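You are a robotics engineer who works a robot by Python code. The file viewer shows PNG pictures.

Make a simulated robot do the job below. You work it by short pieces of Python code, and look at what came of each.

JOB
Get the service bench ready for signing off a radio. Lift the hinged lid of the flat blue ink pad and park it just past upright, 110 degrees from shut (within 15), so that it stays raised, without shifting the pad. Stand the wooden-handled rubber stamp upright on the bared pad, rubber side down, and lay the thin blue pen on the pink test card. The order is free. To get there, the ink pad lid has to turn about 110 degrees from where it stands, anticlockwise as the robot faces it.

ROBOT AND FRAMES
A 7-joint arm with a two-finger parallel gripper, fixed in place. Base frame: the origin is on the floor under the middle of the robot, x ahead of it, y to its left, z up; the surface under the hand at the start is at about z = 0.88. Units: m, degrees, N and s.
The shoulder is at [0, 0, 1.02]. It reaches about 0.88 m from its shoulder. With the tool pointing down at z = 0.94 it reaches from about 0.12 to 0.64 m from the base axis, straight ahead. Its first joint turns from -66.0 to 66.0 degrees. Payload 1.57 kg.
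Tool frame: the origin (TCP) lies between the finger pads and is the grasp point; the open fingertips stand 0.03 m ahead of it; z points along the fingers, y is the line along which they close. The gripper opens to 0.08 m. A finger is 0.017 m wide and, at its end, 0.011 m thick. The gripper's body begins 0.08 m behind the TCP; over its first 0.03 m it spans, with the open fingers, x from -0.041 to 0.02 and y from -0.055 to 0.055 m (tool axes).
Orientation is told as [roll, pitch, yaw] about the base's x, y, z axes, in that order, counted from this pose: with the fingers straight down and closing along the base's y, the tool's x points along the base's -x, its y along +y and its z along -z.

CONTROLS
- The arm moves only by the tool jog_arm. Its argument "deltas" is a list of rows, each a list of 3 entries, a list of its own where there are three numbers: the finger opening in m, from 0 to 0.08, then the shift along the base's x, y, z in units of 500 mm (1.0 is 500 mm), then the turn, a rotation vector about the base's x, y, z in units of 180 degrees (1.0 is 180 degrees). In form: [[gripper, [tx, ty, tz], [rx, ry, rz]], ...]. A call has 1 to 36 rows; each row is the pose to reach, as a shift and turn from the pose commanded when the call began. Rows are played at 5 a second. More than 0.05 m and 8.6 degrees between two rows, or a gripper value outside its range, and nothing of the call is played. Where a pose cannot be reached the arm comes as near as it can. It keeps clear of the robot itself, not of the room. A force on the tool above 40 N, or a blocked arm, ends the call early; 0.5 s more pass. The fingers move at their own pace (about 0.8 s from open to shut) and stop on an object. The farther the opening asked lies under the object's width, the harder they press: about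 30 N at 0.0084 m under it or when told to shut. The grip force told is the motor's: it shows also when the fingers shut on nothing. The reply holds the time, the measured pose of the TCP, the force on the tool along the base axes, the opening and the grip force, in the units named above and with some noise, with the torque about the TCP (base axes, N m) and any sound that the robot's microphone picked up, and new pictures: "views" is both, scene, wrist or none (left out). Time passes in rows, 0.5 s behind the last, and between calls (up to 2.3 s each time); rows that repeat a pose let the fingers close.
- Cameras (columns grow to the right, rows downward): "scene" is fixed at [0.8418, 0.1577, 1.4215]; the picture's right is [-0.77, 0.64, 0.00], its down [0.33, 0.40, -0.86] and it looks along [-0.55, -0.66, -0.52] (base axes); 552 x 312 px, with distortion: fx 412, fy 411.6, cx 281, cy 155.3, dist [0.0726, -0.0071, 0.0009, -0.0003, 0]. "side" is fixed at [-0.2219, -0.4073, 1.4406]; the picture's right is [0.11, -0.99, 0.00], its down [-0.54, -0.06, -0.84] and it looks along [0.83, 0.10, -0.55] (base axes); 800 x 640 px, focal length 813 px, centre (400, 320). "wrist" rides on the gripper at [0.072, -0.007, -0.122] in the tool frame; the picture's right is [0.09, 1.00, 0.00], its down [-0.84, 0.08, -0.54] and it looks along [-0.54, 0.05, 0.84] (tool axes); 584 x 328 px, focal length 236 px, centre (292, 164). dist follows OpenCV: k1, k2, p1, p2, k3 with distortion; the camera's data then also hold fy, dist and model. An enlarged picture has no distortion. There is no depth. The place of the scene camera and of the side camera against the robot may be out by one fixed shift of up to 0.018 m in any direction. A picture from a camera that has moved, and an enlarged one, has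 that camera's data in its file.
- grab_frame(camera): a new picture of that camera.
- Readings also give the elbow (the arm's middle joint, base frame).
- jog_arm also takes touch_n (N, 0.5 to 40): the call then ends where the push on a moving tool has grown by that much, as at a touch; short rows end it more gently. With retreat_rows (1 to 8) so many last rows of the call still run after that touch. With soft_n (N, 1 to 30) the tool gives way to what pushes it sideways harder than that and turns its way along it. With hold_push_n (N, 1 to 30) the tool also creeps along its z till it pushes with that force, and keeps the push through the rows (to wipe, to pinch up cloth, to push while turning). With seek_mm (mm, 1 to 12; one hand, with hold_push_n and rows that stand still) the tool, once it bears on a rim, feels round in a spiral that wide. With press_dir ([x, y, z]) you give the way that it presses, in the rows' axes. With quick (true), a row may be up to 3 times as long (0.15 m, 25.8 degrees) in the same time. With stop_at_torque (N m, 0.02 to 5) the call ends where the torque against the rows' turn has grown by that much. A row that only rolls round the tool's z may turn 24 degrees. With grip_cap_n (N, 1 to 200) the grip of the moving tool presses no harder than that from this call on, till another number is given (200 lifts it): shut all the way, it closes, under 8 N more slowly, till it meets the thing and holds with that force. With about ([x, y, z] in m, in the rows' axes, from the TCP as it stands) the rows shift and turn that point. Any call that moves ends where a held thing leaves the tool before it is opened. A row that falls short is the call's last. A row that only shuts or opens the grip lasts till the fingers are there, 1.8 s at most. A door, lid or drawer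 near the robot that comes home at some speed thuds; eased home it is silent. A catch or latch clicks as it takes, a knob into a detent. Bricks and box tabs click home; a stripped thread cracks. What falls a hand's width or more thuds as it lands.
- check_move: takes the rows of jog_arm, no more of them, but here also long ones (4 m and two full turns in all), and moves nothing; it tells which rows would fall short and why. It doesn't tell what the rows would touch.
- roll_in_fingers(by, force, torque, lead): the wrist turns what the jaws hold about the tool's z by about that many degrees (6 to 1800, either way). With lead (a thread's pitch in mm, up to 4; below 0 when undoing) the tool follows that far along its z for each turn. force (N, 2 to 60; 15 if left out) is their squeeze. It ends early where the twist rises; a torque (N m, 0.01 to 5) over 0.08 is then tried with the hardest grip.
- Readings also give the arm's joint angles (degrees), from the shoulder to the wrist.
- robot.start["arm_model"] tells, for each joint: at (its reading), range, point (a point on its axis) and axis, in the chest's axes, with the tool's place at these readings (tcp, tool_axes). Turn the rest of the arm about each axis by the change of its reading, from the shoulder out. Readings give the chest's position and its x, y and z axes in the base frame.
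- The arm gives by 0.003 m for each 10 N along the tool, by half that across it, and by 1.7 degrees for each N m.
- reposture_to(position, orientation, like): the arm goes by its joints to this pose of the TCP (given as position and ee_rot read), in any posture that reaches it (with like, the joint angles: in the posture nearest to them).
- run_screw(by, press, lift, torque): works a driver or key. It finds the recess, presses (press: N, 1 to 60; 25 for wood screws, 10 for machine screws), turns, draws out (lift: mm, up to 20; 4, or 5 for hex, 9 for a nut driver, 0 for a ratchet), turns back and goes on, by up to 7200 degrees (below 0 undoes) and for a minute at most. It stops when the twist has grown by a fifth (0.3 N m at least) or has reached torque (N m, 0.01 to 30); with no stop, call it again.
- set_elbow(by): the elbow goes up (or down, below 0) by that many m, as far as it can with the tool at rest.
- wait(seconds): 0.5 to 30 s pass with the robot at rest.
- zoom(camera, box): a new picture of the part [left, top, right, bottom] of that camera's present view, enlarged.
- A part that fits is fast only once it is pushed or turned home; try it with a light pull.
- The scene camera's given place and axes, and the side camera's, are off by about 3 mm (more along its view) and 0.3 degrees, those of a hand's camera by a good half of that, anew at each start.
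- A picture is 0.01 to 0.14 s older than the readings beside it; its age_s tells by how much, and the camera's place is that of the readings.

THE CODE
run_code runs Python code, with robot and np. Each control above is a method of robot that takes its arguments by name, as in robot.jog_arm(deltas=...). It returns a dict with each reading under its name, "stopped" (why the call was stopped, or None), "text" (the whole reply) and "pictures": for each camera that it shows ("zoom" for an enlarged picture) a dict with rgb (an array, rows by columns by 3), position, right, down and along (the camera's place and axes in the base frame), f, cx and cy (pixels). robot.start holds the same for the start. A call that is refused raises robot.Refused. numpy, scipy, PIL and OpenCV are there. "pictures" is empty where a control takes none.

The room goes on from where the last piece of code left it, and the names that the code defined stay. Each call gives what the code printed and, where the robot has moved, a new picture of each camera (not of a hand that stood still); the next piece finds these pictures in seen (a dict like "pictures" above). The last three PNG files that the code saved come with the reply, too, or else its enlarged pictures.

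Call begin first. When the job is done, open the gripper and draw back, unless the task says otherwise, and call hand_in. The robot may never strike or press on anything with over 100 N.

Request:
begin()

```text
The code runs in /workdir/runs/start0.
clock: 0.0
position: [0.2441, -0.3077, 1.1997]
ee_rot: [0.0, 0.0, 0.0]
wrist_force: [-0.2, 0.1, 0.2]
ft_torque: [0.0, 0.02, 0.03]
finger_gap: 0.0798
grip_force: 0.0
joint angles: [51.6, 11.8, 0.0, 75.1, 0.0, 93.1, -51.6]
elbow: [0.0649, -0.0831, 1.3755]
chest position: [0.0001, 0.0014, 1.0205]
chest axes: [[1.0, 0.0, 0.0], [0.0, 1.0, 0.0], [0.0, 0.0, 1.0]]
at 0 s; pictures: scene, wrist, side
```

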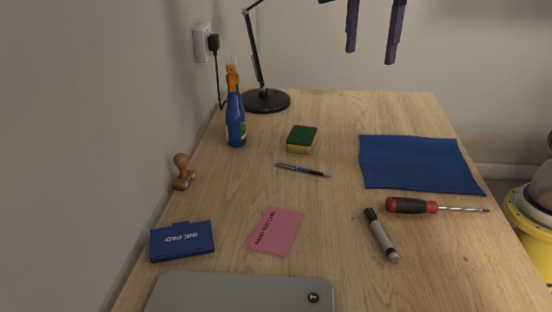

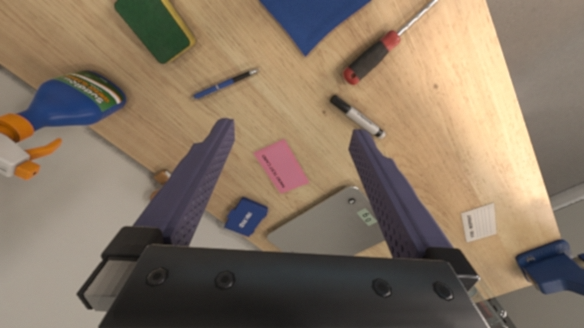

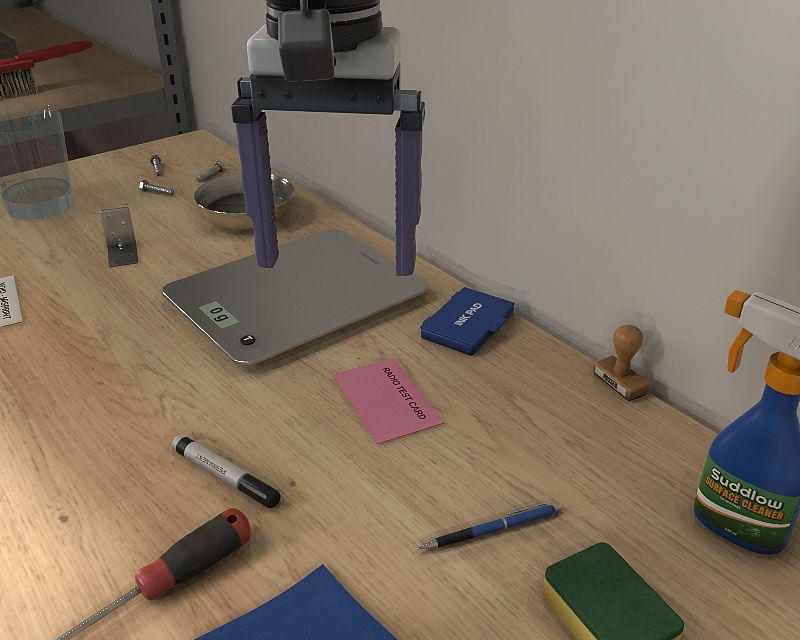

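```python
import json
print(robot.start.keys())
print(robot.start['arm_model'])
for k,p in robot.start['pictures'].items():
    print(k,{kk:(vv if kk!='rgb' else vv.shape) for kk,vv in p.items()})
z1=robot.zoom(camera='side',box=[400,270,540,382])
z2=robot.zoom(camera='scene',box=[135,200,235,280])
z3=robot.zoom(camera='side',box=[560,310,690,414])
print({kk:(vv if kk!='rgb' else vv.shape) for kk,vv in z1['pictures']['zoom'].items()})
```

```text
dict_keys(['stopped', 'text', 'clock', 'position', 'ee_rot', 'wrist_force', 'ft_torque', 'finger_gap', 'grip_force', 'joint angles', 'elbow', 'chest position', 'chest axes', 'pictures', 'arm_model'])
{'at': [51.57, 11.79, 0.0, 75.08, 0.0, 93.12, -51.56], 'range': [[-64.0, 64.0], [-84.0, 118.0], [-26.0, 95.0], [2.0, 147.0], [-164.0, 164.0], [-115.0, 115.0], [-172.0, 172.0]], 'point': [[0.0, 0.0, -0.118], [0.0, 0.0, 0.0], [0.0235, -0.0296, 0.1809], [0.0644, -0.0811, 0.3559], [0.1211, -0.1526, 0.3896], [0.2437, -0.3071, 0.4004], [0.2437, -0.3071, 0.3344]], 'axis': [[0.0, 0.0, -1.0], [0.7833, 0.6216, 0.0], [0.7833, 0.6216, 0.0], [0.7833, 0.6216, 0.0], [0.6207, -0.7822, 0.0545], [0.7833, 0.6216, -0.0001], [0.0, -0.0001, -1.0]], 'slides': [False, False, False, False, False, False, False], 'tcp': [0.2437, -0.3071, 0.1794], 'tool_axes': [[-1.0, 0.0, 0.0], [0.0, 1.0, -0.0001], [0.0, -0.0001, -1.0]]}
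scene {'position': array([0.8418, 0.1577, 1.4215]), 'right': array([-0.766 ,  0.6429,  0.    ]), 'down': array([ 0.3333,  0.3971, -0.8551]), 'along': array([-0.5498, -0.655 , -0.5184]), 'f': 412.0, 'cx': 281.0, 'cy': 155.3, 'fy': 411.6, 'dist': array([ 0.0726, -0.0071,  0.0009, -0.0003,  0.    ]), 'model': 'radial', 'age_s': 0.051, 'rgb': (312, 552, 3)}
wrist {'position': array([ 0.1713, -0.3139,  1.3219]), 'right': array([-0.0921,  0.9958, -0.0011]), 'down': array([0.8361, 0.0779, 0.543 ]), 'along': array([ 0.5408,  0.049 , -0.8397]), 'f': 236.3, 'cx': 292.0, 'cy': 164.0, 'age_s': 0.023, 'rgb': (328, 584, 3)}
side {'position': array([-0.2219, -0.4073,  1.4406]), 'right': array([ 0.1145, -0.9934,  0.    ]), 'down': array([-0.5431, -0.0626, -0.8373]), 'along': array([ 0.8318,  0.0959, -0.5467]), 'f': 812.6, 'cx': 400.0, 'cy': 320.0, 'age_s': 0.03, 'rgb': (640, 800, 3)}
{'position': array([-0.2219, -0.4073,  1.4406]), 'right': array([ 0.1145, -0.9934,  0.    ]), 'down': array([-0.5431, -0.0626, -0.8373]), 'along': array([ 0.8318,  0.0959, -0.5467]), 'f': 4643.7, 'cx': 0.0, 'cy': 285.7, 'age_s': 0.03, 'rgb': (640, 800, 3)}
at 0 s; pictures: 002_zoom.png, 003_zoom.png, 004_zoom.png
```

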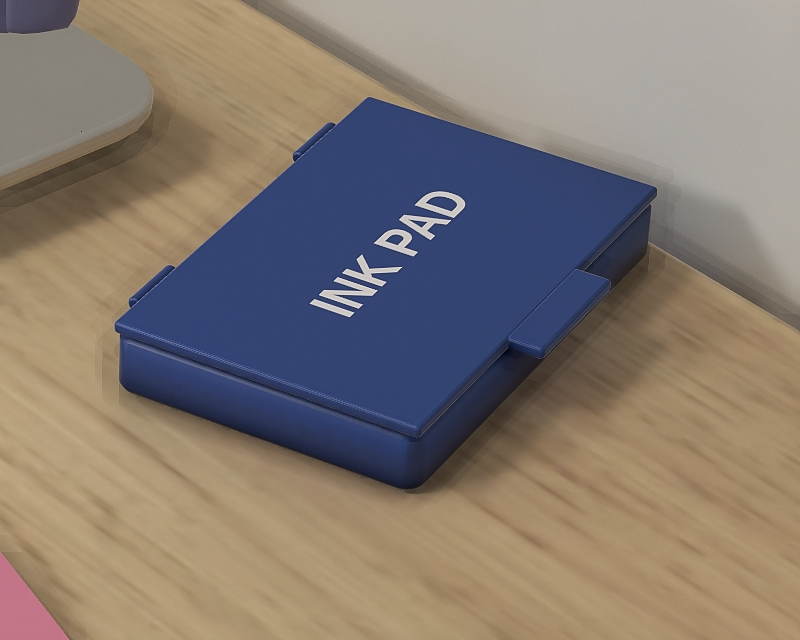

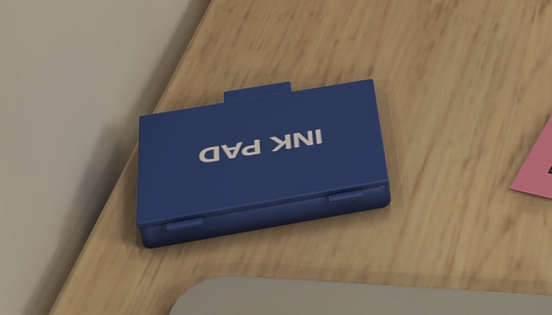

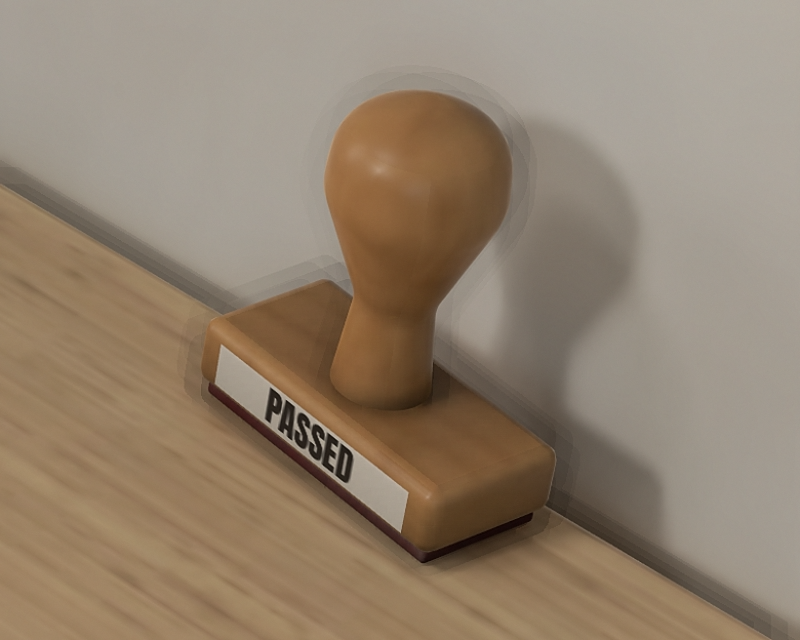

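```python
import cv2
from PIL import Image
from scipy.spatial.transform import Rotation as Rot
np.set_printoptions(precision=4,suppress=True)
def ray(p,u,v):
    if 'dist' in p and p.get('dist') is not None:
        K=np.array([[p['f'],0,p['cx']],[0,p.get('fy',p['f']),p['cy']],[0,0,1]])
        x,y=cv2.undistortPoints(np.array([[[u,v]]],float),K,np.array(p['dist'],float))[0,0]
    else:
        x=(u-p['cx'])/p['f'];y=(v-p['cy'])/p['f']
    d=x*np.array(p['right'])+y*np.array(p['down'])+np.array(p['along'])
    return np.array(p['position'],float),d/np.linalg.norm(d)
def onz(p,u,v,z):
    o,d=ray(p,u,v);return o+d*(z-o[2])/d[2]
def tri(*obs):
    A=np.zeros((3,3));b=np.zeros(3);rs=[]
    for p,u,v in obs:
        o,d=ray(p,u,v);M=np.eye(3)-np.outer(d,d);A+=M;b+=M@o;rs.append((o,M))
    X=np.linalg.solve(A,b)
    return X,np.array([np.linalg.norm(M@(X-o)) for o,M in rs])
def proj(p,X):
    q=np.array(X)-p['position'];z=q@p['along'];x=q@p['right']/z;y=q@p['down']/z
    if p.get('dist') is not None:
        k1,k2,p1,p2,k3=p['dist'];r2=x*x+y*y;s=1+k1*r2+k2*r2*r2+k3*r2**3
        x,y=x*s+2*p1*x*y+p2*(r2+2*x*x),y*s+p1*(r2+2*y*y)+2*p2*x*y
    return np.array([p['cx']+p['f']*x,p['cy']+p.get('fy',p['f'])*y])
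Z1,Z2,Z3=[z['pictures']['zoom'] for z in (z1,z2,z3)]
S0=robot.start['pictures']
# lid corners
for n,a,b in [('hinge,robot side',(115,323),(388,181)),('hinge,wall',(367,97),(137,224)),('front,wall',(656,187),(139,116)),('front,robot',(417,430),(373,79)),('tab wall',(611,281),(224,91)),('tab robot',(543,350),(290,82))]:
    print(n,*tri((Z1,*a),(Z2,*b)))
for n,a,b in [('card',(333,374),(286,256)),('card',(392,358),(249,248)),('card',(444,422),(268,207)),('card',(379,443),(304,214)),('pen tip',(417,549),(331,177)),('pen end',(561,508),(275,164)),('stamp top',(628,338),(181,159))]:
    print(n,*tri((S0['side'],*a),(S0['scene'],*b)))
```

```text
hinge,robot side [ 0.5827 -0.3377  0.9033] [0.0012 0.0012]
hinge,wall [ 0.681  -0.3856  0.9032] [0.0012 0.0012]
front,wall [ 0.6496 -0.4504  0.9035] [0.0009 0.0009]
front,robot [ 0.5505 -0.4021  0.9037] [0.001 0.001]
tab wall [ 0.6104 -0.4408  0.9037] [0.0009 0.0009]
tab robot [ 0.5825 -0.4268  0.9035] [0.0012 0.0012]
card [ 0.4934 -0.247   0.891 ] [0.0025 0.0025]
card [ 0.5311 -0.3079  0.8899] [0.0039 0.0039]
card [ 0.4294 -0.3772  0.8881] [0.0014 0.0014]
card [ 0.3883 -0.3136  0.8885] [0.0024 0.0024]
pen tip [ 0.2546 -0.3661  0.8922] [0.0011 0.0011]
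pen end [ 0.3169 -0.4917  0.892 ] [0.0014 0.0014]
stamp top [ 0.5173 -0.5669  0.9497] [0.0005 0.0005]
at 0 s; pictures: none, as the robot has not moved
```

```python
P=np.array(robot.start['position'])
for cam in ('side','scene'):
    for sy in (-1,1):
        print(cam,sy,[proj(S0[cam],P+[dx,sy*dy,-0.03]).round(1) for dx in(-0.0085,0.0085) for dy in (0.04,0.051)])
print('table edge')
for uv in [(200,130),(420,257),(560,339),(715,430)]: print(onz(S0['side'],*uv,0.885))
for uv in [(110,312),(160,215),(215,110),(235,91),(432,93),(552,300)]: print(onz(S0['scene'],*uv,0.885))
print('bottle',onz(S0['scene'],236,142,0.885),onz(S0['side'],745,520,0.885))
print('lamp base',onz(S0['scene'],265,101,0.895))
print('sponge',onz(S0['scene'],302,134,0.915))
print('scale',[onz(S0['side'],*uv,0.9) for uv in [(160,290),(245,366),(432,287),(335,227)]])
a=robot.zoom(camera='side',box=[235,170,435,330])
b=robot.zoom(camera='scene',box=[320,0,440,68])
c=robot.zoom(camera='scene',box=[170,0,390,125])
ZA=a['pictures']['zoom'];ZB=b['pictures']['zoom']
```

```text
side -1 [array([389.6, 281.4]), array([406.3, 282.4]), array([392.8, 268.7]), array([409. , 269.7])]
side 1 [array([270.6, 274.5]), array([254.5, 273.5]), array([276.8, 262.1]), array([261.1, 261.2])]
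scene -1 [array([353.7,  57.7]), array([349.4,  56.4]), array([347.6,  59.6]), array([343.3,  58.2])]
scene 1 [array([387.7,  68.4]), array([392.8,  70. ]), array([381.6,  70.6]), array([386.7,  72.2])]
table edge
[1.2515 0.1548 0.885 ]
[ 0.7891 -0.3193  0.885 ]
[ 0.6039 -0.5066  0.885 ]
[ 0.4538 -0.6579  0.885 ]
[ 0.7682 -0.3349  0.885 ]
[ 0.6086 -0.4991  0.885 ]
[ 0.2554 -0.855   0.885 ]
[ 0.1223 -0.9407  0.885 ]
[-0.3649 -0.5041  0.885 ]
[0.2289 0.0833 0.885 ]
bottle [ 0.3204 -0.649   0.885 ] [ 0.3292 -0.6592  0.885 ]
lamp base [ 0.1099 -0.7926  0.895 ]
sponge [ 0.1944 -0.5289  0.915 ]
scale [array([0.6355, 0.0031, 0.9   ]), array([ 0.4871, -0.1508,  0.9   ]), array([ 0.6832, -0.3447,  0.9   ]), array([ 0.839 , -0.1884,  0.9   ])]
at 0 s; pictures: 005_zoom.png, 006_zoom.png, 007_zoom.png
```

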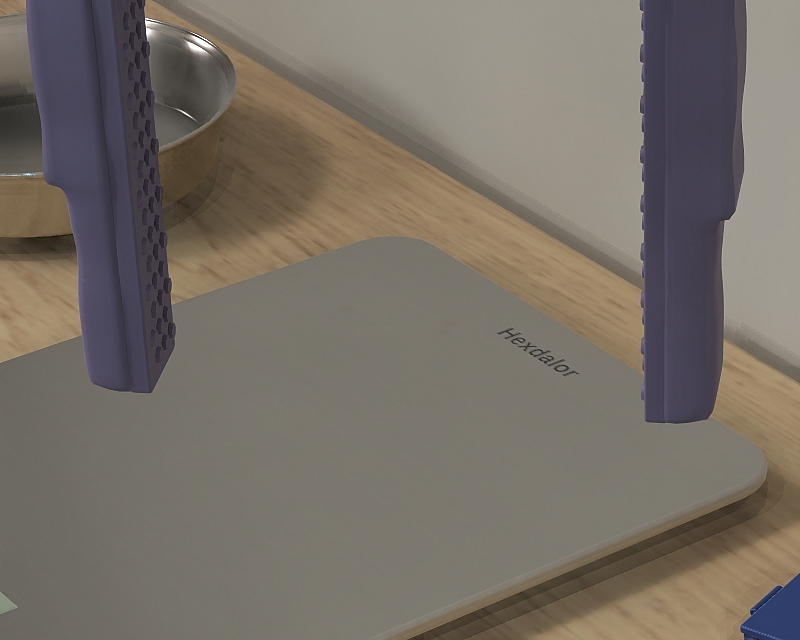

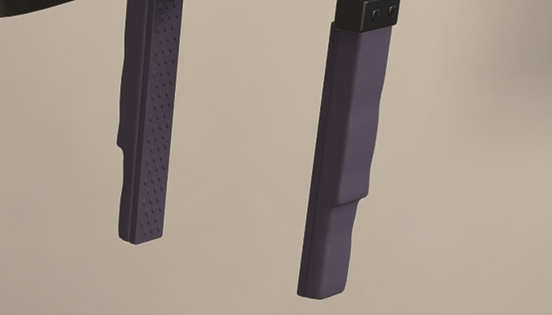

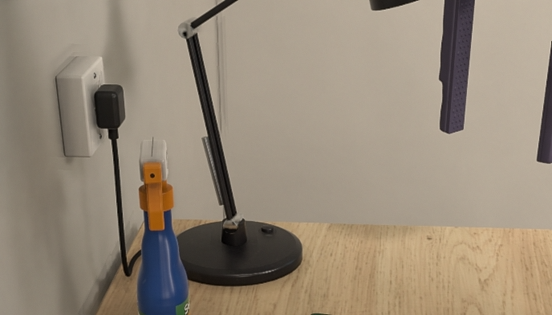

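```python
from scipy.optimize import least_squares
obs=[(ZA,P+[-0.0085,0.04,-0.03],(150,392)),(ZA,P+[-0.0085,-0.04,-0.03],(645,421)),(ZB,P+[0.0085,-0.04,-0.03],(135,243)),(ZB,P+[-0.0085,-0.04,-0.03],(162,237)),(ZB,P+[0.0085,0.04,-0.03],(298,295))]
def res(s):
    out=[]
    for p,X,uv in obs:
        o,d=ray(p,*uv);q=X-(o+s);out+=list(q-d*(q@d))
    return out
r=least_squares(res,np.zeros(3));print(r.x,np.round(r.fun,4))
SH=r.x.copy()
R0=np.diag([-1.,1,-1])
def Rof(rpy): return Rot.from_euler('xyz',rpy,degrees=True).as_matrix()@R0
def rpyof(R): return Rot.from_matrix(R@R0.T).as_euler('xyz',degrees=True)
def Rtool(az,tilt,roll=0):
    # tool z leans by tilt from straight down toward azimuth az; roll about own z
    return (Rot.from_euler('z',az,degrees=True)*Rot.from_euler('y',-tilt,degrees=True)).as_matrix()@R0@Rot.from_euler('z',roll,degrees=True).as_matrix()
cmd={'p':P.copy(),'R':Rof(robot.start['ee_rot']),'g':0.08}
def rows_for(wps,step=0.03,astep=6.0,start=None):
    p0,Ra=(cmd['p'],cmd['R']) if start is None else start
    p,R,g=p0,Ra,cmd['g'];rows=[]
    for (p1,R1,g1) in wps:
        p1=p if p1 is None else np.array(p1,float);R1=R if R1 is None else R1;g1=g if g1 is None else g1
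        rv=Rot.from_matrix(R1@R.T).as_rotvec()
        n=max(1,int(np.ceil(np.linalg.norm(p1-p)/step-1e-6)),int(np.ceil(np.degrees(np.linalg.norm(rv))/astep-1e-6)))
        for i in range(1,n+1):
            pi=p+(p1-p)*i/n;Ri=Rot.from_rotvec(rv*i/n).as_matrix()@R
            rows.append((g1,pi,Ri))
        p,R,g=p1,R1,g1
    return rows
def enc(rows,p0=None,Ra=None):
    p0=cmd['p'] if p0 is None else p0;Ra=cmd['R'] if Ra is None else Ra
    return [[float(g),((p-p0)/0.5).tolist(),(Rot.from_matrix(R@Ra.T).as_rotvec()/np.pi).tolist()] for g,p,R in rows]
def show(r):
    print('t',r['clock'],'pos',r['position'],'rot',r['ee_rot'],'F',r['wrist_force'],'T',r['ft_torque'],'gap',r['finger_gap'],'gf',r['grip_force'],'q',r['joint angles'],'stopped',r['stopped'])
    ex=[l for l in r['text'].split('\n') if not l.startswith(('clock','position','ee_rot','wrist_force:','ft_torque','finger_gap','grip_force','joint angles','elbow','chest'))]
    if ex: print('   ',ex)
def go(wps,step=0.03,astep=6.0,quiet=False,**kw):
    global last
    rows=rows_for(wps,step,astep)
    while rows:
        ch,rows=rows[:36],rows[36:]
        r=robot.jog_arm(deltas=enc(ch),**kw);last=r
        cmd['g']=ch[-1][0]
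        pm=np.array(r['position']);Rm=Rof(r['ee_rot'])
        if r['stopped'] or np.linalg.norm(pm-ch[-1][1])>0.006:
            cmd['p']=pm;cmd['R']=Rm;show(r);print('!! short/stopped; target',ch[-1][1]);return r
        cmd['p']=ch[-1][1].copy();cmd['R']=ch[-1][2].copy()
    if not quiet: show(r)
    return r
def chk(wps):
    r=robot.check_move(deltas=enc([(0.08,np.array(p,float),R) for p,R in wps]));print(r['text']);return r
u=np.array([np.cos(np.radians(-26)),np.sin(np.radians(-26)),0]);v=np.array([-u[1],u[0],0]);ez=np.array([0,0,1.])
tab=np.array([0.5825,-0.4268,0.9035])+SH
print(tab)
for roll in (90,-90):
    R=Rtool(-26,75,roll);print(roll,R)
    chk([(np.array([0.45,-0.36,1.1]),Rtool(-26,45,roll)),(np.array([0.55,-0.41,0.95]),R)])
```

```text
[ 0.0078  0.0043 -0.0093] [-0.0001 -0.0002 -0.0003 -0.0002  0.001  -0.0001 -0.0002  0.0005 -0.0004
 -0.0005  0.0005  0.0004  0.0011 -0.0018  0.0004]
[ 0.5903 -0.4225  0.8942]
90 [[ 0.4384  0.2326  0.8682]
 [ 0.8988 -0.1135 -0.4234]
 [-0.      0.9659 -0.2588]]
every row is in reach
-90 [[-0.4384 -0.2326  0.8682]
 [-0.8988  0.1135 -0.4234]
 [-0.     -0.9659 -0.2588]]
would fall short: row 2 (row 2: joint 3, 7 at its end (1 is at the shoulder); short by 0.055 m and 10.0 degrees; another posture of the arm reaches the last pose)
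at 0 s; pictures: scene, wrist, side
```

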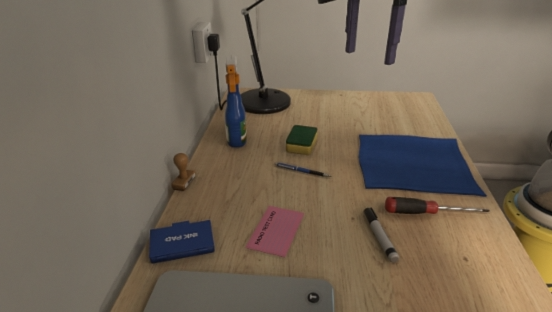

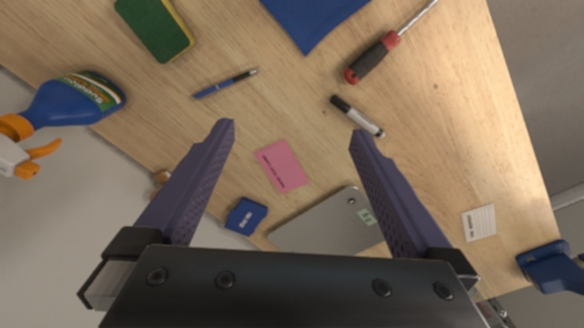

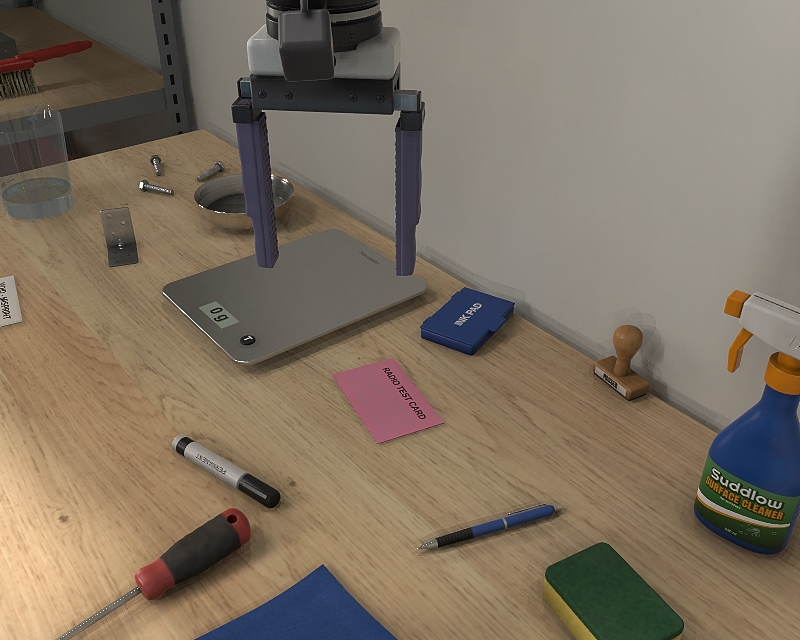

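```python
def fix(p):
    q=dict(p);q['position']=np.array(p['position'])+SH;return q
r=go([([0.40,-0.38,1.10],Rtool(-30,0),0.08),([0.42,-0.41,1.0],Rtool(-30,0),0.08)],views='wrist')
W1=r['pictures']['wrist']
print(proj(W1,[0.62,-0.39,0.894]),proj(W1,[0.525,-0.563,0.91]))
```

```text
t 2.7 pos [0.419, -0.4104, 0.9992] rot [0.3, 0.1, -29.8] F [0.1, -0.6, 0.6] T [0.0, -0.01, 0.01] gap 0.0798 gf 0.1 q [44.4, 47.0, 3.6, 49.2, 0.2, 80.3, -14.7] stopped None
    ["joints allow a turn about the tool's z of: [180.0, -150.0]"]
[364.8065 224.6025] [216.8625 226.4816]
at 3 s; pictures: scene, wrist, side
```

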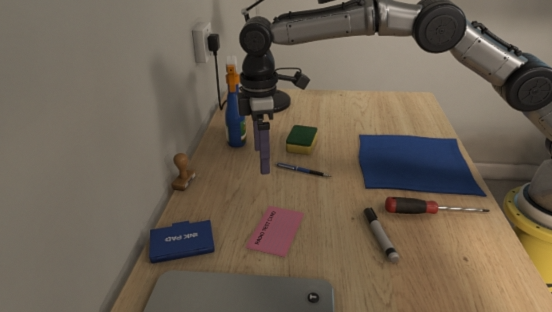

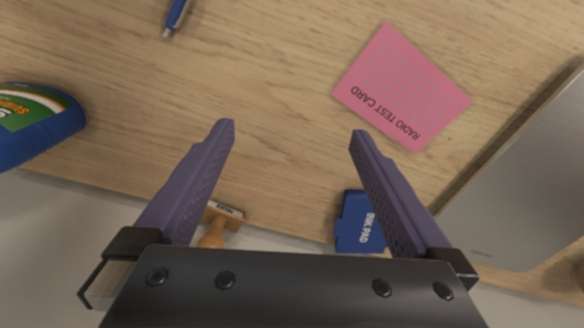

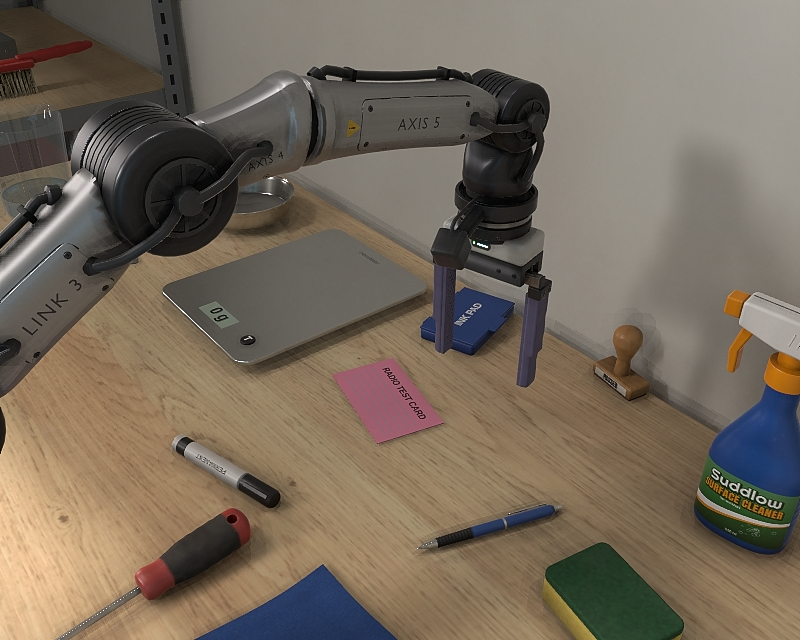

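```python
go([([0.44,-0.43,0.93],Rtool(-30,0),0.02)])
go([([0.44,-0.43,0.92],None,None)])
a=robot.zoom(camera='side',box=[440,380,560,476]);ZC=a['pictures']['zoom']
b=robot.zoom(camera='scene',box=[200,160,300,217]);ZD=b['pictures']['zoom'];PC=np.array(last['position']);RC=Rof(last['ee_rot'])
r=go([([0.44,-0.43,0.900],None,None)],step=0.001,touch_n=2.0)
r=robot.wait(seconds=0.6);show(r)
```

```text
t 3.8 pos [0.441, -0.4297, 0.9319] rot [0.3, 0.1, -30.3] F [0.3, 0.1, -0.3] T [0.02, -0.01, -0.01] gap 0.0198 gf 0.1 q [44.5, 56.0, 4.0, 43.2, 0.2, 77.1, -14.3] stopped None
    ["joints allow a turn about the tool's z of: [180.0, -150.0]"]
t 4.4 pos [0.4399, -0.4316, 0.9197] rot [0.3, 0.2, -30.3] F [-0.7, -0.3, 0.1] T [-0.01, 0.0, -0.01] gap 0.0198 gf 0.0 q [44.4, 56.2, 4.7, 43.7, 0.2, 75.6, -14.3] stopped None
    ["joints allow a turn about the tool's z of: [180.0, -150.0]"]
t 7.4 pos [0.4393, -0.4292, 0.9105] rot [0.3, 0.2, -30.3] F [-0.3, 0.1, -0.1] T [0.02, 0.0, -0.01] gap 0.0198 gf 0.0 q [44.4, 55.7, 5.8, 45.2, 0.2, 73.5, -14.3] stopped stopped in row 12: the force on the tool changed by as much as was asked; the commanded pose now lies on the row's line, as far along as the tool got
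    ["joints allow a turn about the tool's z of: [180.0, -150.0]", "stopped in row 12: the force on the tool changed by as much as was asked; the commanded pose now lies on the row's line, as far along as the tool got"]
!! short/stopped; target [ 0.44 -0.43  0.9 ]
t 8.0 pos [0.4393, -0.4293, 0.9105] rot [0.3, 0.1, -30.3] F [-0.4, 0.2, 0.6] T [-0.01, 0.0, -0.03] gap 0.0198 gf 0.0 q [44.4, 55.7, 5.8, 45.2, 0.2, 73.5, -14.3] stopped None
    ['mean force: [-0.4, 0.22, 0.11]']
at 8 s; pictures: scene, wrist, side, 015_zoom.png, 016_zoom.png
```

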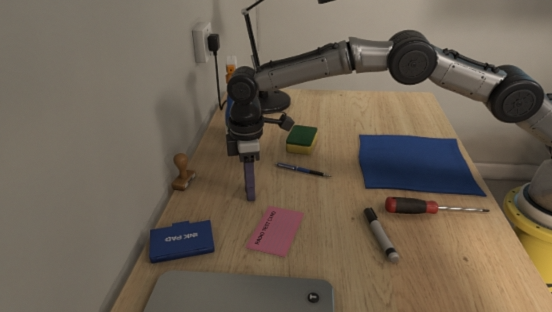

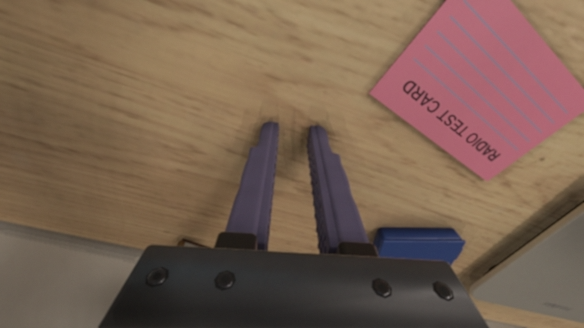

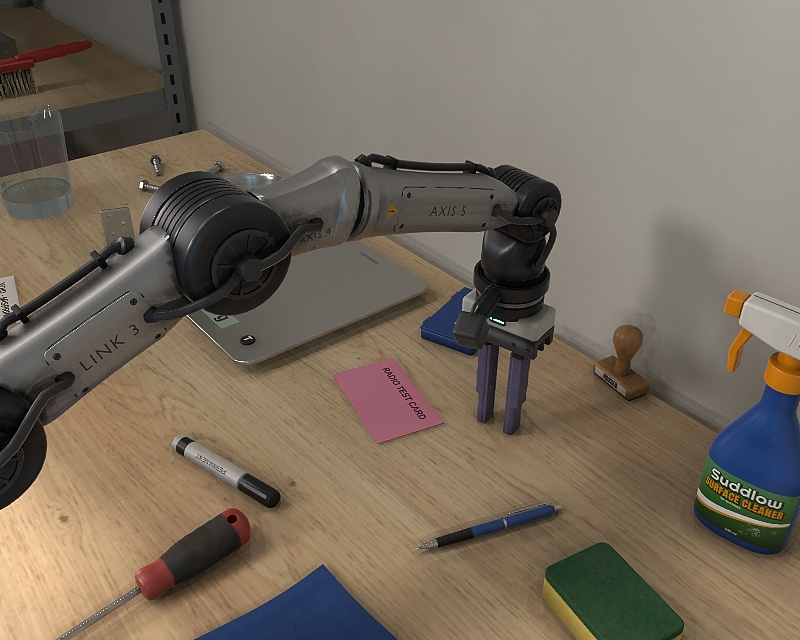

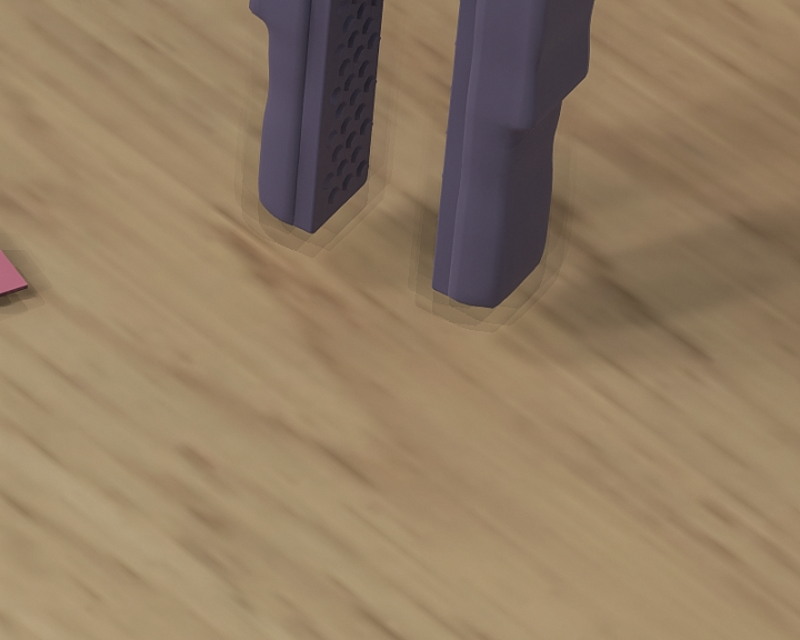

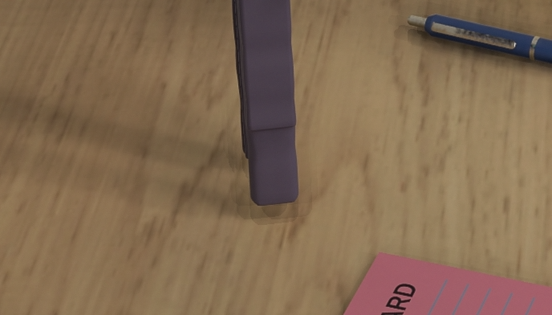

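```python
ZT=0.880
cmd['R']=Rtool(-30,0);cmd['p']=np.array([0.44,-0.43,0.9105])
go([([0.44,-0.43,0.97],None,0.08),([0.53,-0.385,0.965],Rtool(-26,25),0.08),(None,None,None),(None,None,None)])
w=robot.grab_frame(camera='wrist');W2=w['pictures']['wrist']
c=proj(W2,[0.62,-0.395,0.89]);print(c)
a=robot.zoom(camera='wrist',box=[int(c[0]-110),int(c[1]-62),int(c[0]+110),int(c[1]+62)]);W2z=a['pictures']['zoom']
```

```text
t 9.8 pos [0.5298, -0.3835, 0.9662] rot [0.1, -24.9, -26.3] F [-0.5, 0.6, -0.3] T [0.01, 0.0, -0.02] gap 0.0799 gf 0.0 q [37.6, 39.8, 13.2, 59.4, 7.0, 43.3, -15.4] stopped None
    ['mean force: [-0.07, -0.75, -0.05]', "joints allow a turn about the tool's z of: [180.0, -150.0]"]
[314.2945 144.0065]
at 10 s; pictures: scene, wrist, side, 022_zoom.png
```

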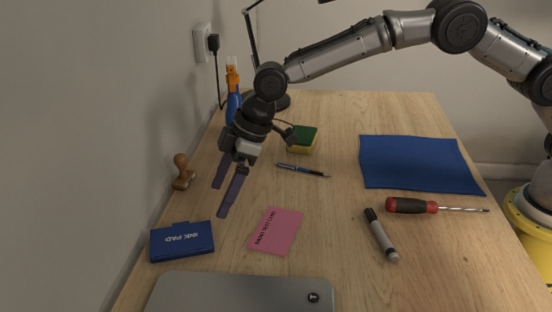

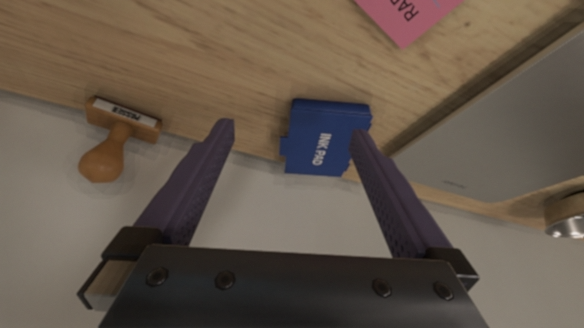

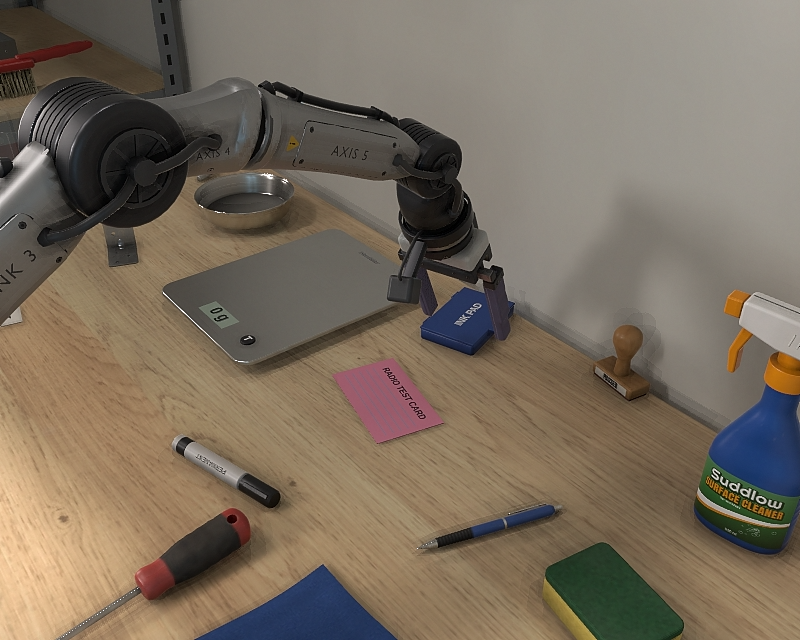

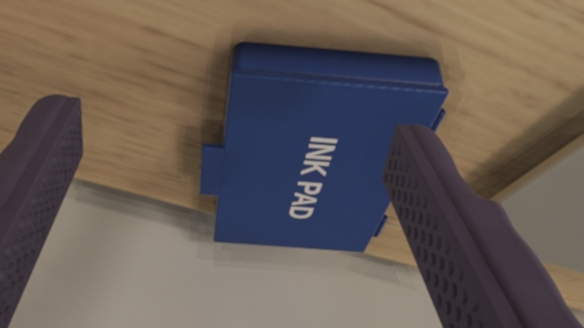

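```python
go([([0.55,-0.425,0.945],Rtool(-26,55),0.08),(None,None,None),(None,None,None)])
w=robot.grab_frame(camera='wrist');W3=w['pictures']['wrist']
c=proj(W3,[0.59,-0.405,0.89]);print(c)
a=robot.zoom(camera='wrist',box=[int(c[0]-90),int(max(0,c[1]-50)),int(c[0]+90),int(max(0,c[1]-50)+101)]);W3z=a['pictures']['zoom']
def save(p,name,s=2,box=None):
    im=Image.fromarray(p['rgb'])
    if box: im=im.crop(box)
    im.resize((int(im.width*s),int(im.height*s)),Image.LANCZOS).save(name)
save(W3z,'w3.png',2);save(W2z,'w2.png',2)
```

```text
t 11.3 pos [0.5502, -0.4253, 0.944] rot [0.0, -55.0, -25.9] F [0.6, 0.3, -0.2] T [-0.04, 0.0, 0.0] gap 0.0799 gf 0.1 q [41.8, 23.0, 54.1, 45.2, 74.2, 13.4, -83.1] stopped None
    ['mean force: [0.3, -0.14, -0.08]', "joints allow a turn about the tool's z of: [300.0, -130.0]"]
[343.9363  85.768 ]
at 11 s; pictures: scene, wrist, side, w3.png, w2.png
```

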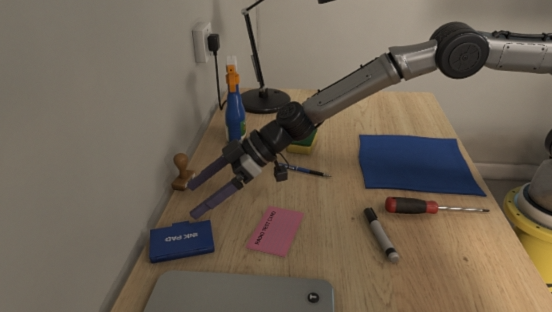

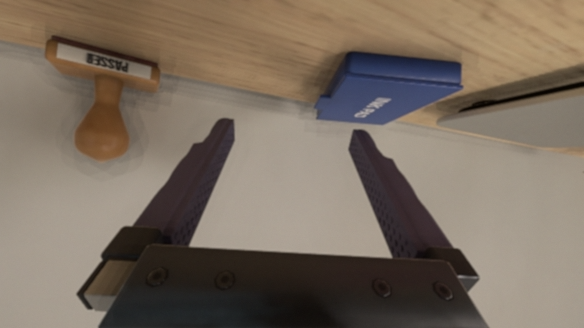

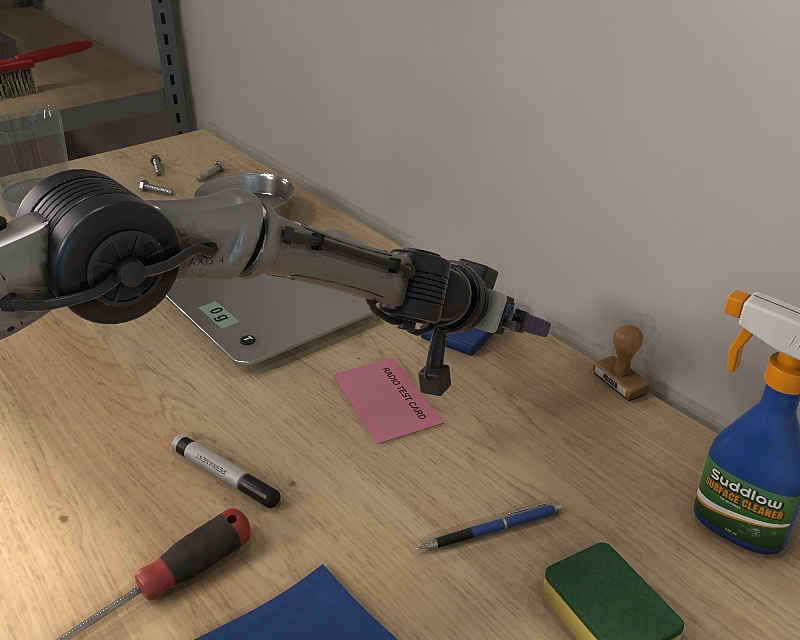

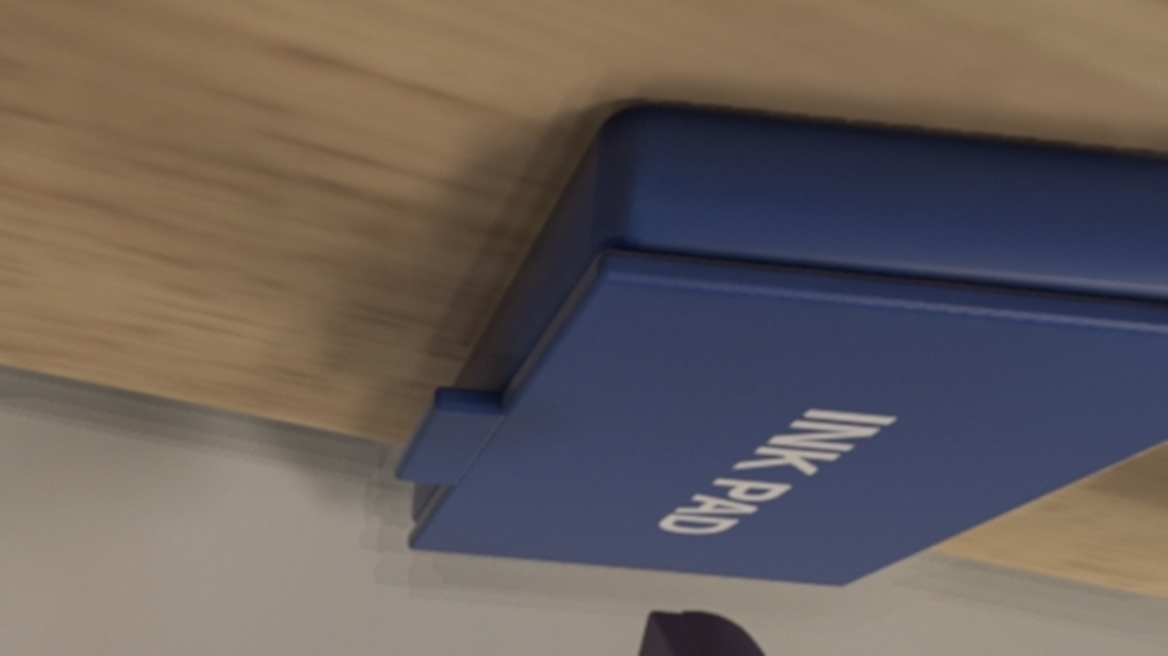

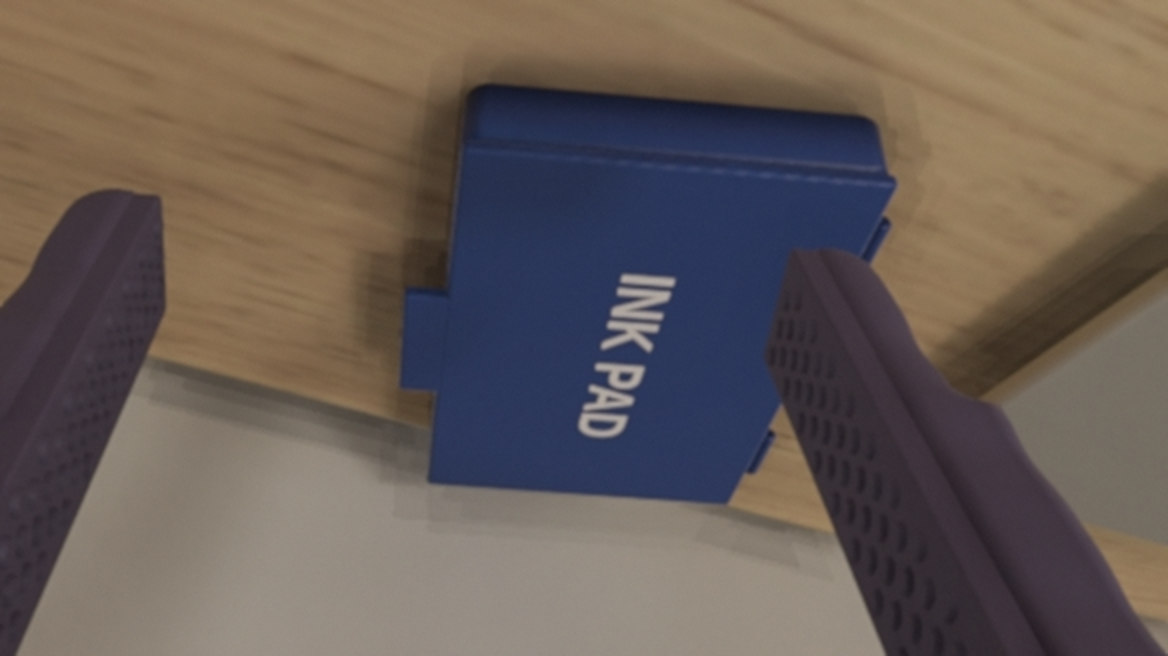

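```python
h=lambda a:(a[0]/2,a[1]/2)
F1,F2=fix(Z1),fix(Z2)
def uvz(X): X=np.array(X);return np.array([X@u,X@v,X[2]])
def B(a,b,z): return a*u+b*v+z*ez
pts={'front,robot':[(W3z,*h((603,272))),(W2z,*h((463,148))),(F1,417,430),(F2,373,79)],
'front,wall':[(W3z,*h((411,547))),(W2z,*h((430,482))),(F1,656,187),(F2,139,116)],
'hinge,wall':[(W3z,*h((845,585))),(W2z,*h((728,502))),(F1,367,97),(F2,137,224)],
'hinge,robot':[(W2z,*h((896,184))),(F1,115,323),(F2,388,181)],
'tab robot':[(W3z,*h((436,407))),(W2z,*h((405,295))),(F1,543,350),(F2,290,82)],
'tab wall':[(W3z,*h((397,477))),(W2z,*h((401,387))),(F1,611,281),(F2,224,91)]}
for k,o in pts.items():
    X,e=tri(*o);print(k,uvz(X),e,'| wrist only',uvz(tri(*o[:2])[0]),'| fixed',uvz(tri(*o[-2:])[0]))
def onu(p,uu,vv,a):
    o,d=ray(p,uu,vv);return o+d*(a-o@u)/(d@u)
X=tri(*pts['front,robot'])[0];a0=X@u
print('lid top, lid under, base bottom',[uvz(onu(W3z,*h(q),a)) for q,a in [((800,292),a0),((800,266),a0),((815,120),a0+0.002)]])
X=tri(*pts['tab robot'])[0];a1=X@u
print('tab',[uvz(onu(W3z,*h(q),a1)) for q in [(436,408),(438,387),(501,412),(501,390)]])
print('side',[uvz(onu(F1,*q,a)) for q,a in [((270,378),a0),((270,388),a0),((270,441),a0+0.002),((543,350),a1),((542,359),a1),((508,340),a1)]])
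print('hinge barrel',uvz(tri((F1,153,285),(F2,346,196))[0]),uvz(tri((F1,314,141),(F2,184,224))[0]))
# fingertip check in wrist camera
Pm=np.array(last['position']);Rm=Rof(last['ee_rot'])
print('tip',proj(W3z,Pm+Rm@[0.0085,0.04,0.03])*2,proj(W3z,Pm+Rm@[0.0085,0.051,0.03])*2)
print('ZC',[proj(fix(ZC),PC+RC@[0.0085,s*0.0099,0.03]) for s in(1,-1)])
```

```text
front,robot [ 0.6766 -0.1123  0.8956] [0.0013 0.0005 0.0012 0.0016] | wrist only [ 0.6756 -0.1124  0.8973] | fixed [ 0.6762 -0.1128  0.8944]
front,wall [ 0.7865 -0.1123  0.8958] [0.0014 0.0008 0.0012 0.0017] | wrist only [ 0.7855 -0.1123  0.8972] | fixed [ 0.7865 -0.1128  0.8943]
hinge,wall [ 0.7863 -0.0402  0.8957] [0.0016 0.0007 0.0016 0.002 ] | wrist only [ 0.7848 -0.0407  0.8974] | fixed [ 0.7863 -0.0408  0.8939]
hinge,robot [ 0.6771 -0.04    0.8947] [0.0011 0.0016 0.0013] | wrist only [ 0.6853 -0.0359  0.8882] | fixed [ 0.6769 -0.0408  0.8941]
tab robot [ 0.716  -0.1205  0.8958] [0.0017 0.0006 0.0013 0.0021] | wrist only [ 0.7145 -0.1207  0.8979] | fixed [ 0.7158 -0.1209  0.8942]
tab wall [ 0.7471 -0.1206  0.8959] [0.0013 0.0008 0.0014 0.0016] | wrist only [ 0.7463 -0.1205  0.8973] | fixed [ 0.747  -0.1213  0.8944]
lid top, lid under, base bottom [array([ 0.6766, -0.094 ,  0.8971]), array([ 0.6766, -0.0942,  0.8947]), array([ 0.6786, -0.0928,  0.8798])]
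tab [array([ 0.716 , -0.1208,  0.8977]), array([ 0.716 , -0.1207,  0.8952]), array([ 0.716 , -0.1131,  0.8974]), array([ 0.716 , -0.1133,  0.8948])]
side [array([ 0.6766, -0.0794,  0.8954]), array([ 0.6766, -0.0795,  0.893 ]), array([ 0.6786, -0.0789,  0.8783]), array([ 0.716 , -0.1217,  0.8953]), array([ 0.716 , -0.1217,  0.893 ]), array([ 0.716 , -0.1137,  0.8949])]
hinge barrel [ 0.6963 -0.0384  0.8919] [ 0.7667 -0.0382  0.8916]
tip [630.3805 584.3102] [731.8514 593.0223]
ZC [array([316.5378, 250.9706]), array([427.3114, 301.8977])]
at 11 s; pictures: none, as the robot has not moved
```

```python
RL=Rtool(-21,78,90)
edge=np.array([0.0085,-0.04,0.03])   # upper, hinge-side corner of the lower fingertip (tool frame)
def tcp_for(E,R=None):
    R=RL if R is None else R
    return np.array(E)-R@edge
print(RL, uvz(RL@edge))
pA=tcp_for(B(0.68,-0.1145,0.96));pB=tcp_for(B(0.724,-0.1145,0.892));pC=tcp_for(B(0.724,-0.04,0.97));pD=tcp_for(B(0.724,-0.01,0.965))
print(pA,pB,pC,pD)
chk([([0.52,-0.40,1.02],Rtool(-26,55)),([0.52,-0.40,1.02],Rtool(-24,62,90)),(pA,RL),(pB,RL),(pC,RL),(pD,RL)])
```

```text
[[ 0.3584  0.1941  0.9132]
 [ 0.9336 -0.0745 -0.3505]
 [-0.      0.9781 -0.2079]] [ 0.0202  0.0103 -0.0454]
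[ 0.5383 -0.4014  1.0054] [ 0.5779 -0.4207  0.9374] [ 0.6105 -0.3537  1.0154] [ 0.6237 -0.3268  1.0104]
every row is in reach
at 11 s; pictures: scene, wrist, side
```

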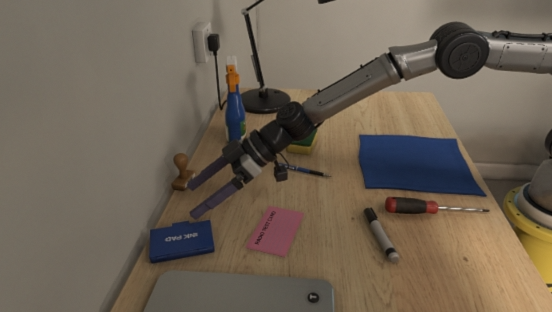

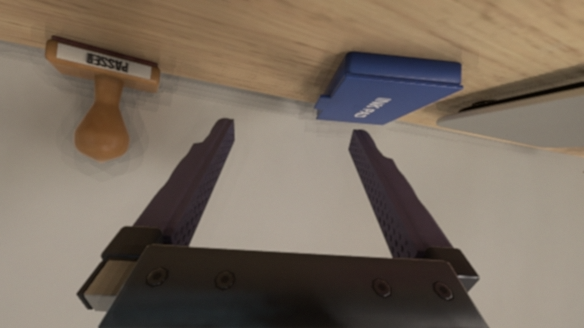

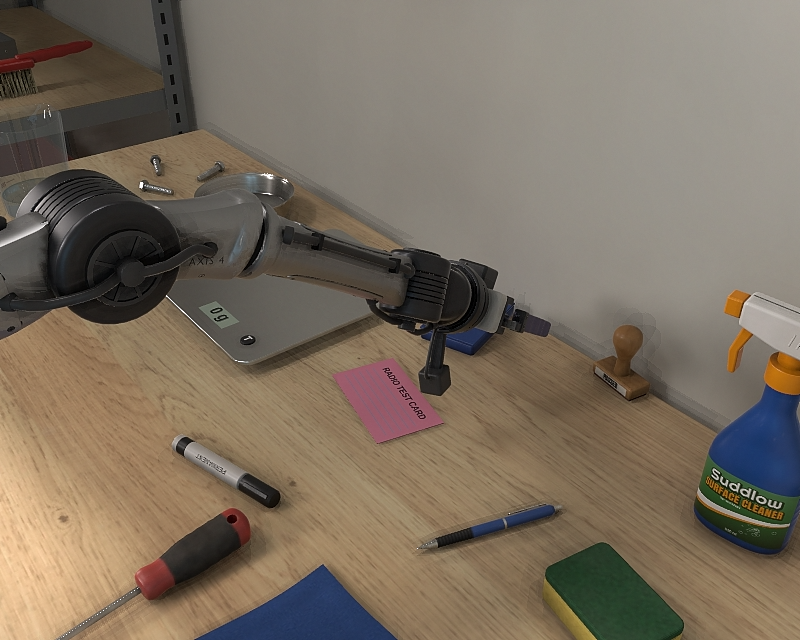

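```python
go([([0.52,-0.40,1.02],Rtool(-26,55),0.08),([0.52,-0.40,1.02],Rtool(-24,62,90),None),(pA,RL,None),(None,None,None)])
def E_now(r=None):
    r=last if r is None else r
    return uvz(np.array(r['position'])+Rof(r['ee_rot'])@edge)
go([(tcp_for(B(0.70,-0.120,0.915)),RL,None),(None,None,None),(None,None,None)],step=0.015)
print(E_now(),last['elbow'])
```

```text
t 16.0 pos [0.5386, -0.4003, 1.0055] rot [78.1, -0.1, -111.1] F [-1.1, -0.7, -0.3] T [-0.01, -0.02, 0.02] gap 0.0799 gf 0.0 q [43.8, 9.9, 70.1, 47.6, 135.7, 32.7, -55.7] stopped None
    ["joints allow a turn about the tool's z of: [240.0, -140.0]"]
t 17.3 pos [0.5549, -0.4127, 0.9608] rot [78.0, -0.1, -111.0] F [-0.1, 0.1, 0.1] T [0.03, 0.02, -0.01] gap 0.0799 gf 0.2 q [43.6, 18.8, 69.8, 41.3, 138.2, 34.3, -58.6] stopped None
    ['mean force: [0.55, -0.12, -0.69]', "joints allow a turn about the tool's z of: [240.0, -130.0]"]
[ 0.6999 -0.1175  0.9154] [0.177, -0.1681, 1.1696]
at 17 s; pictures: scene, wrist, side
```

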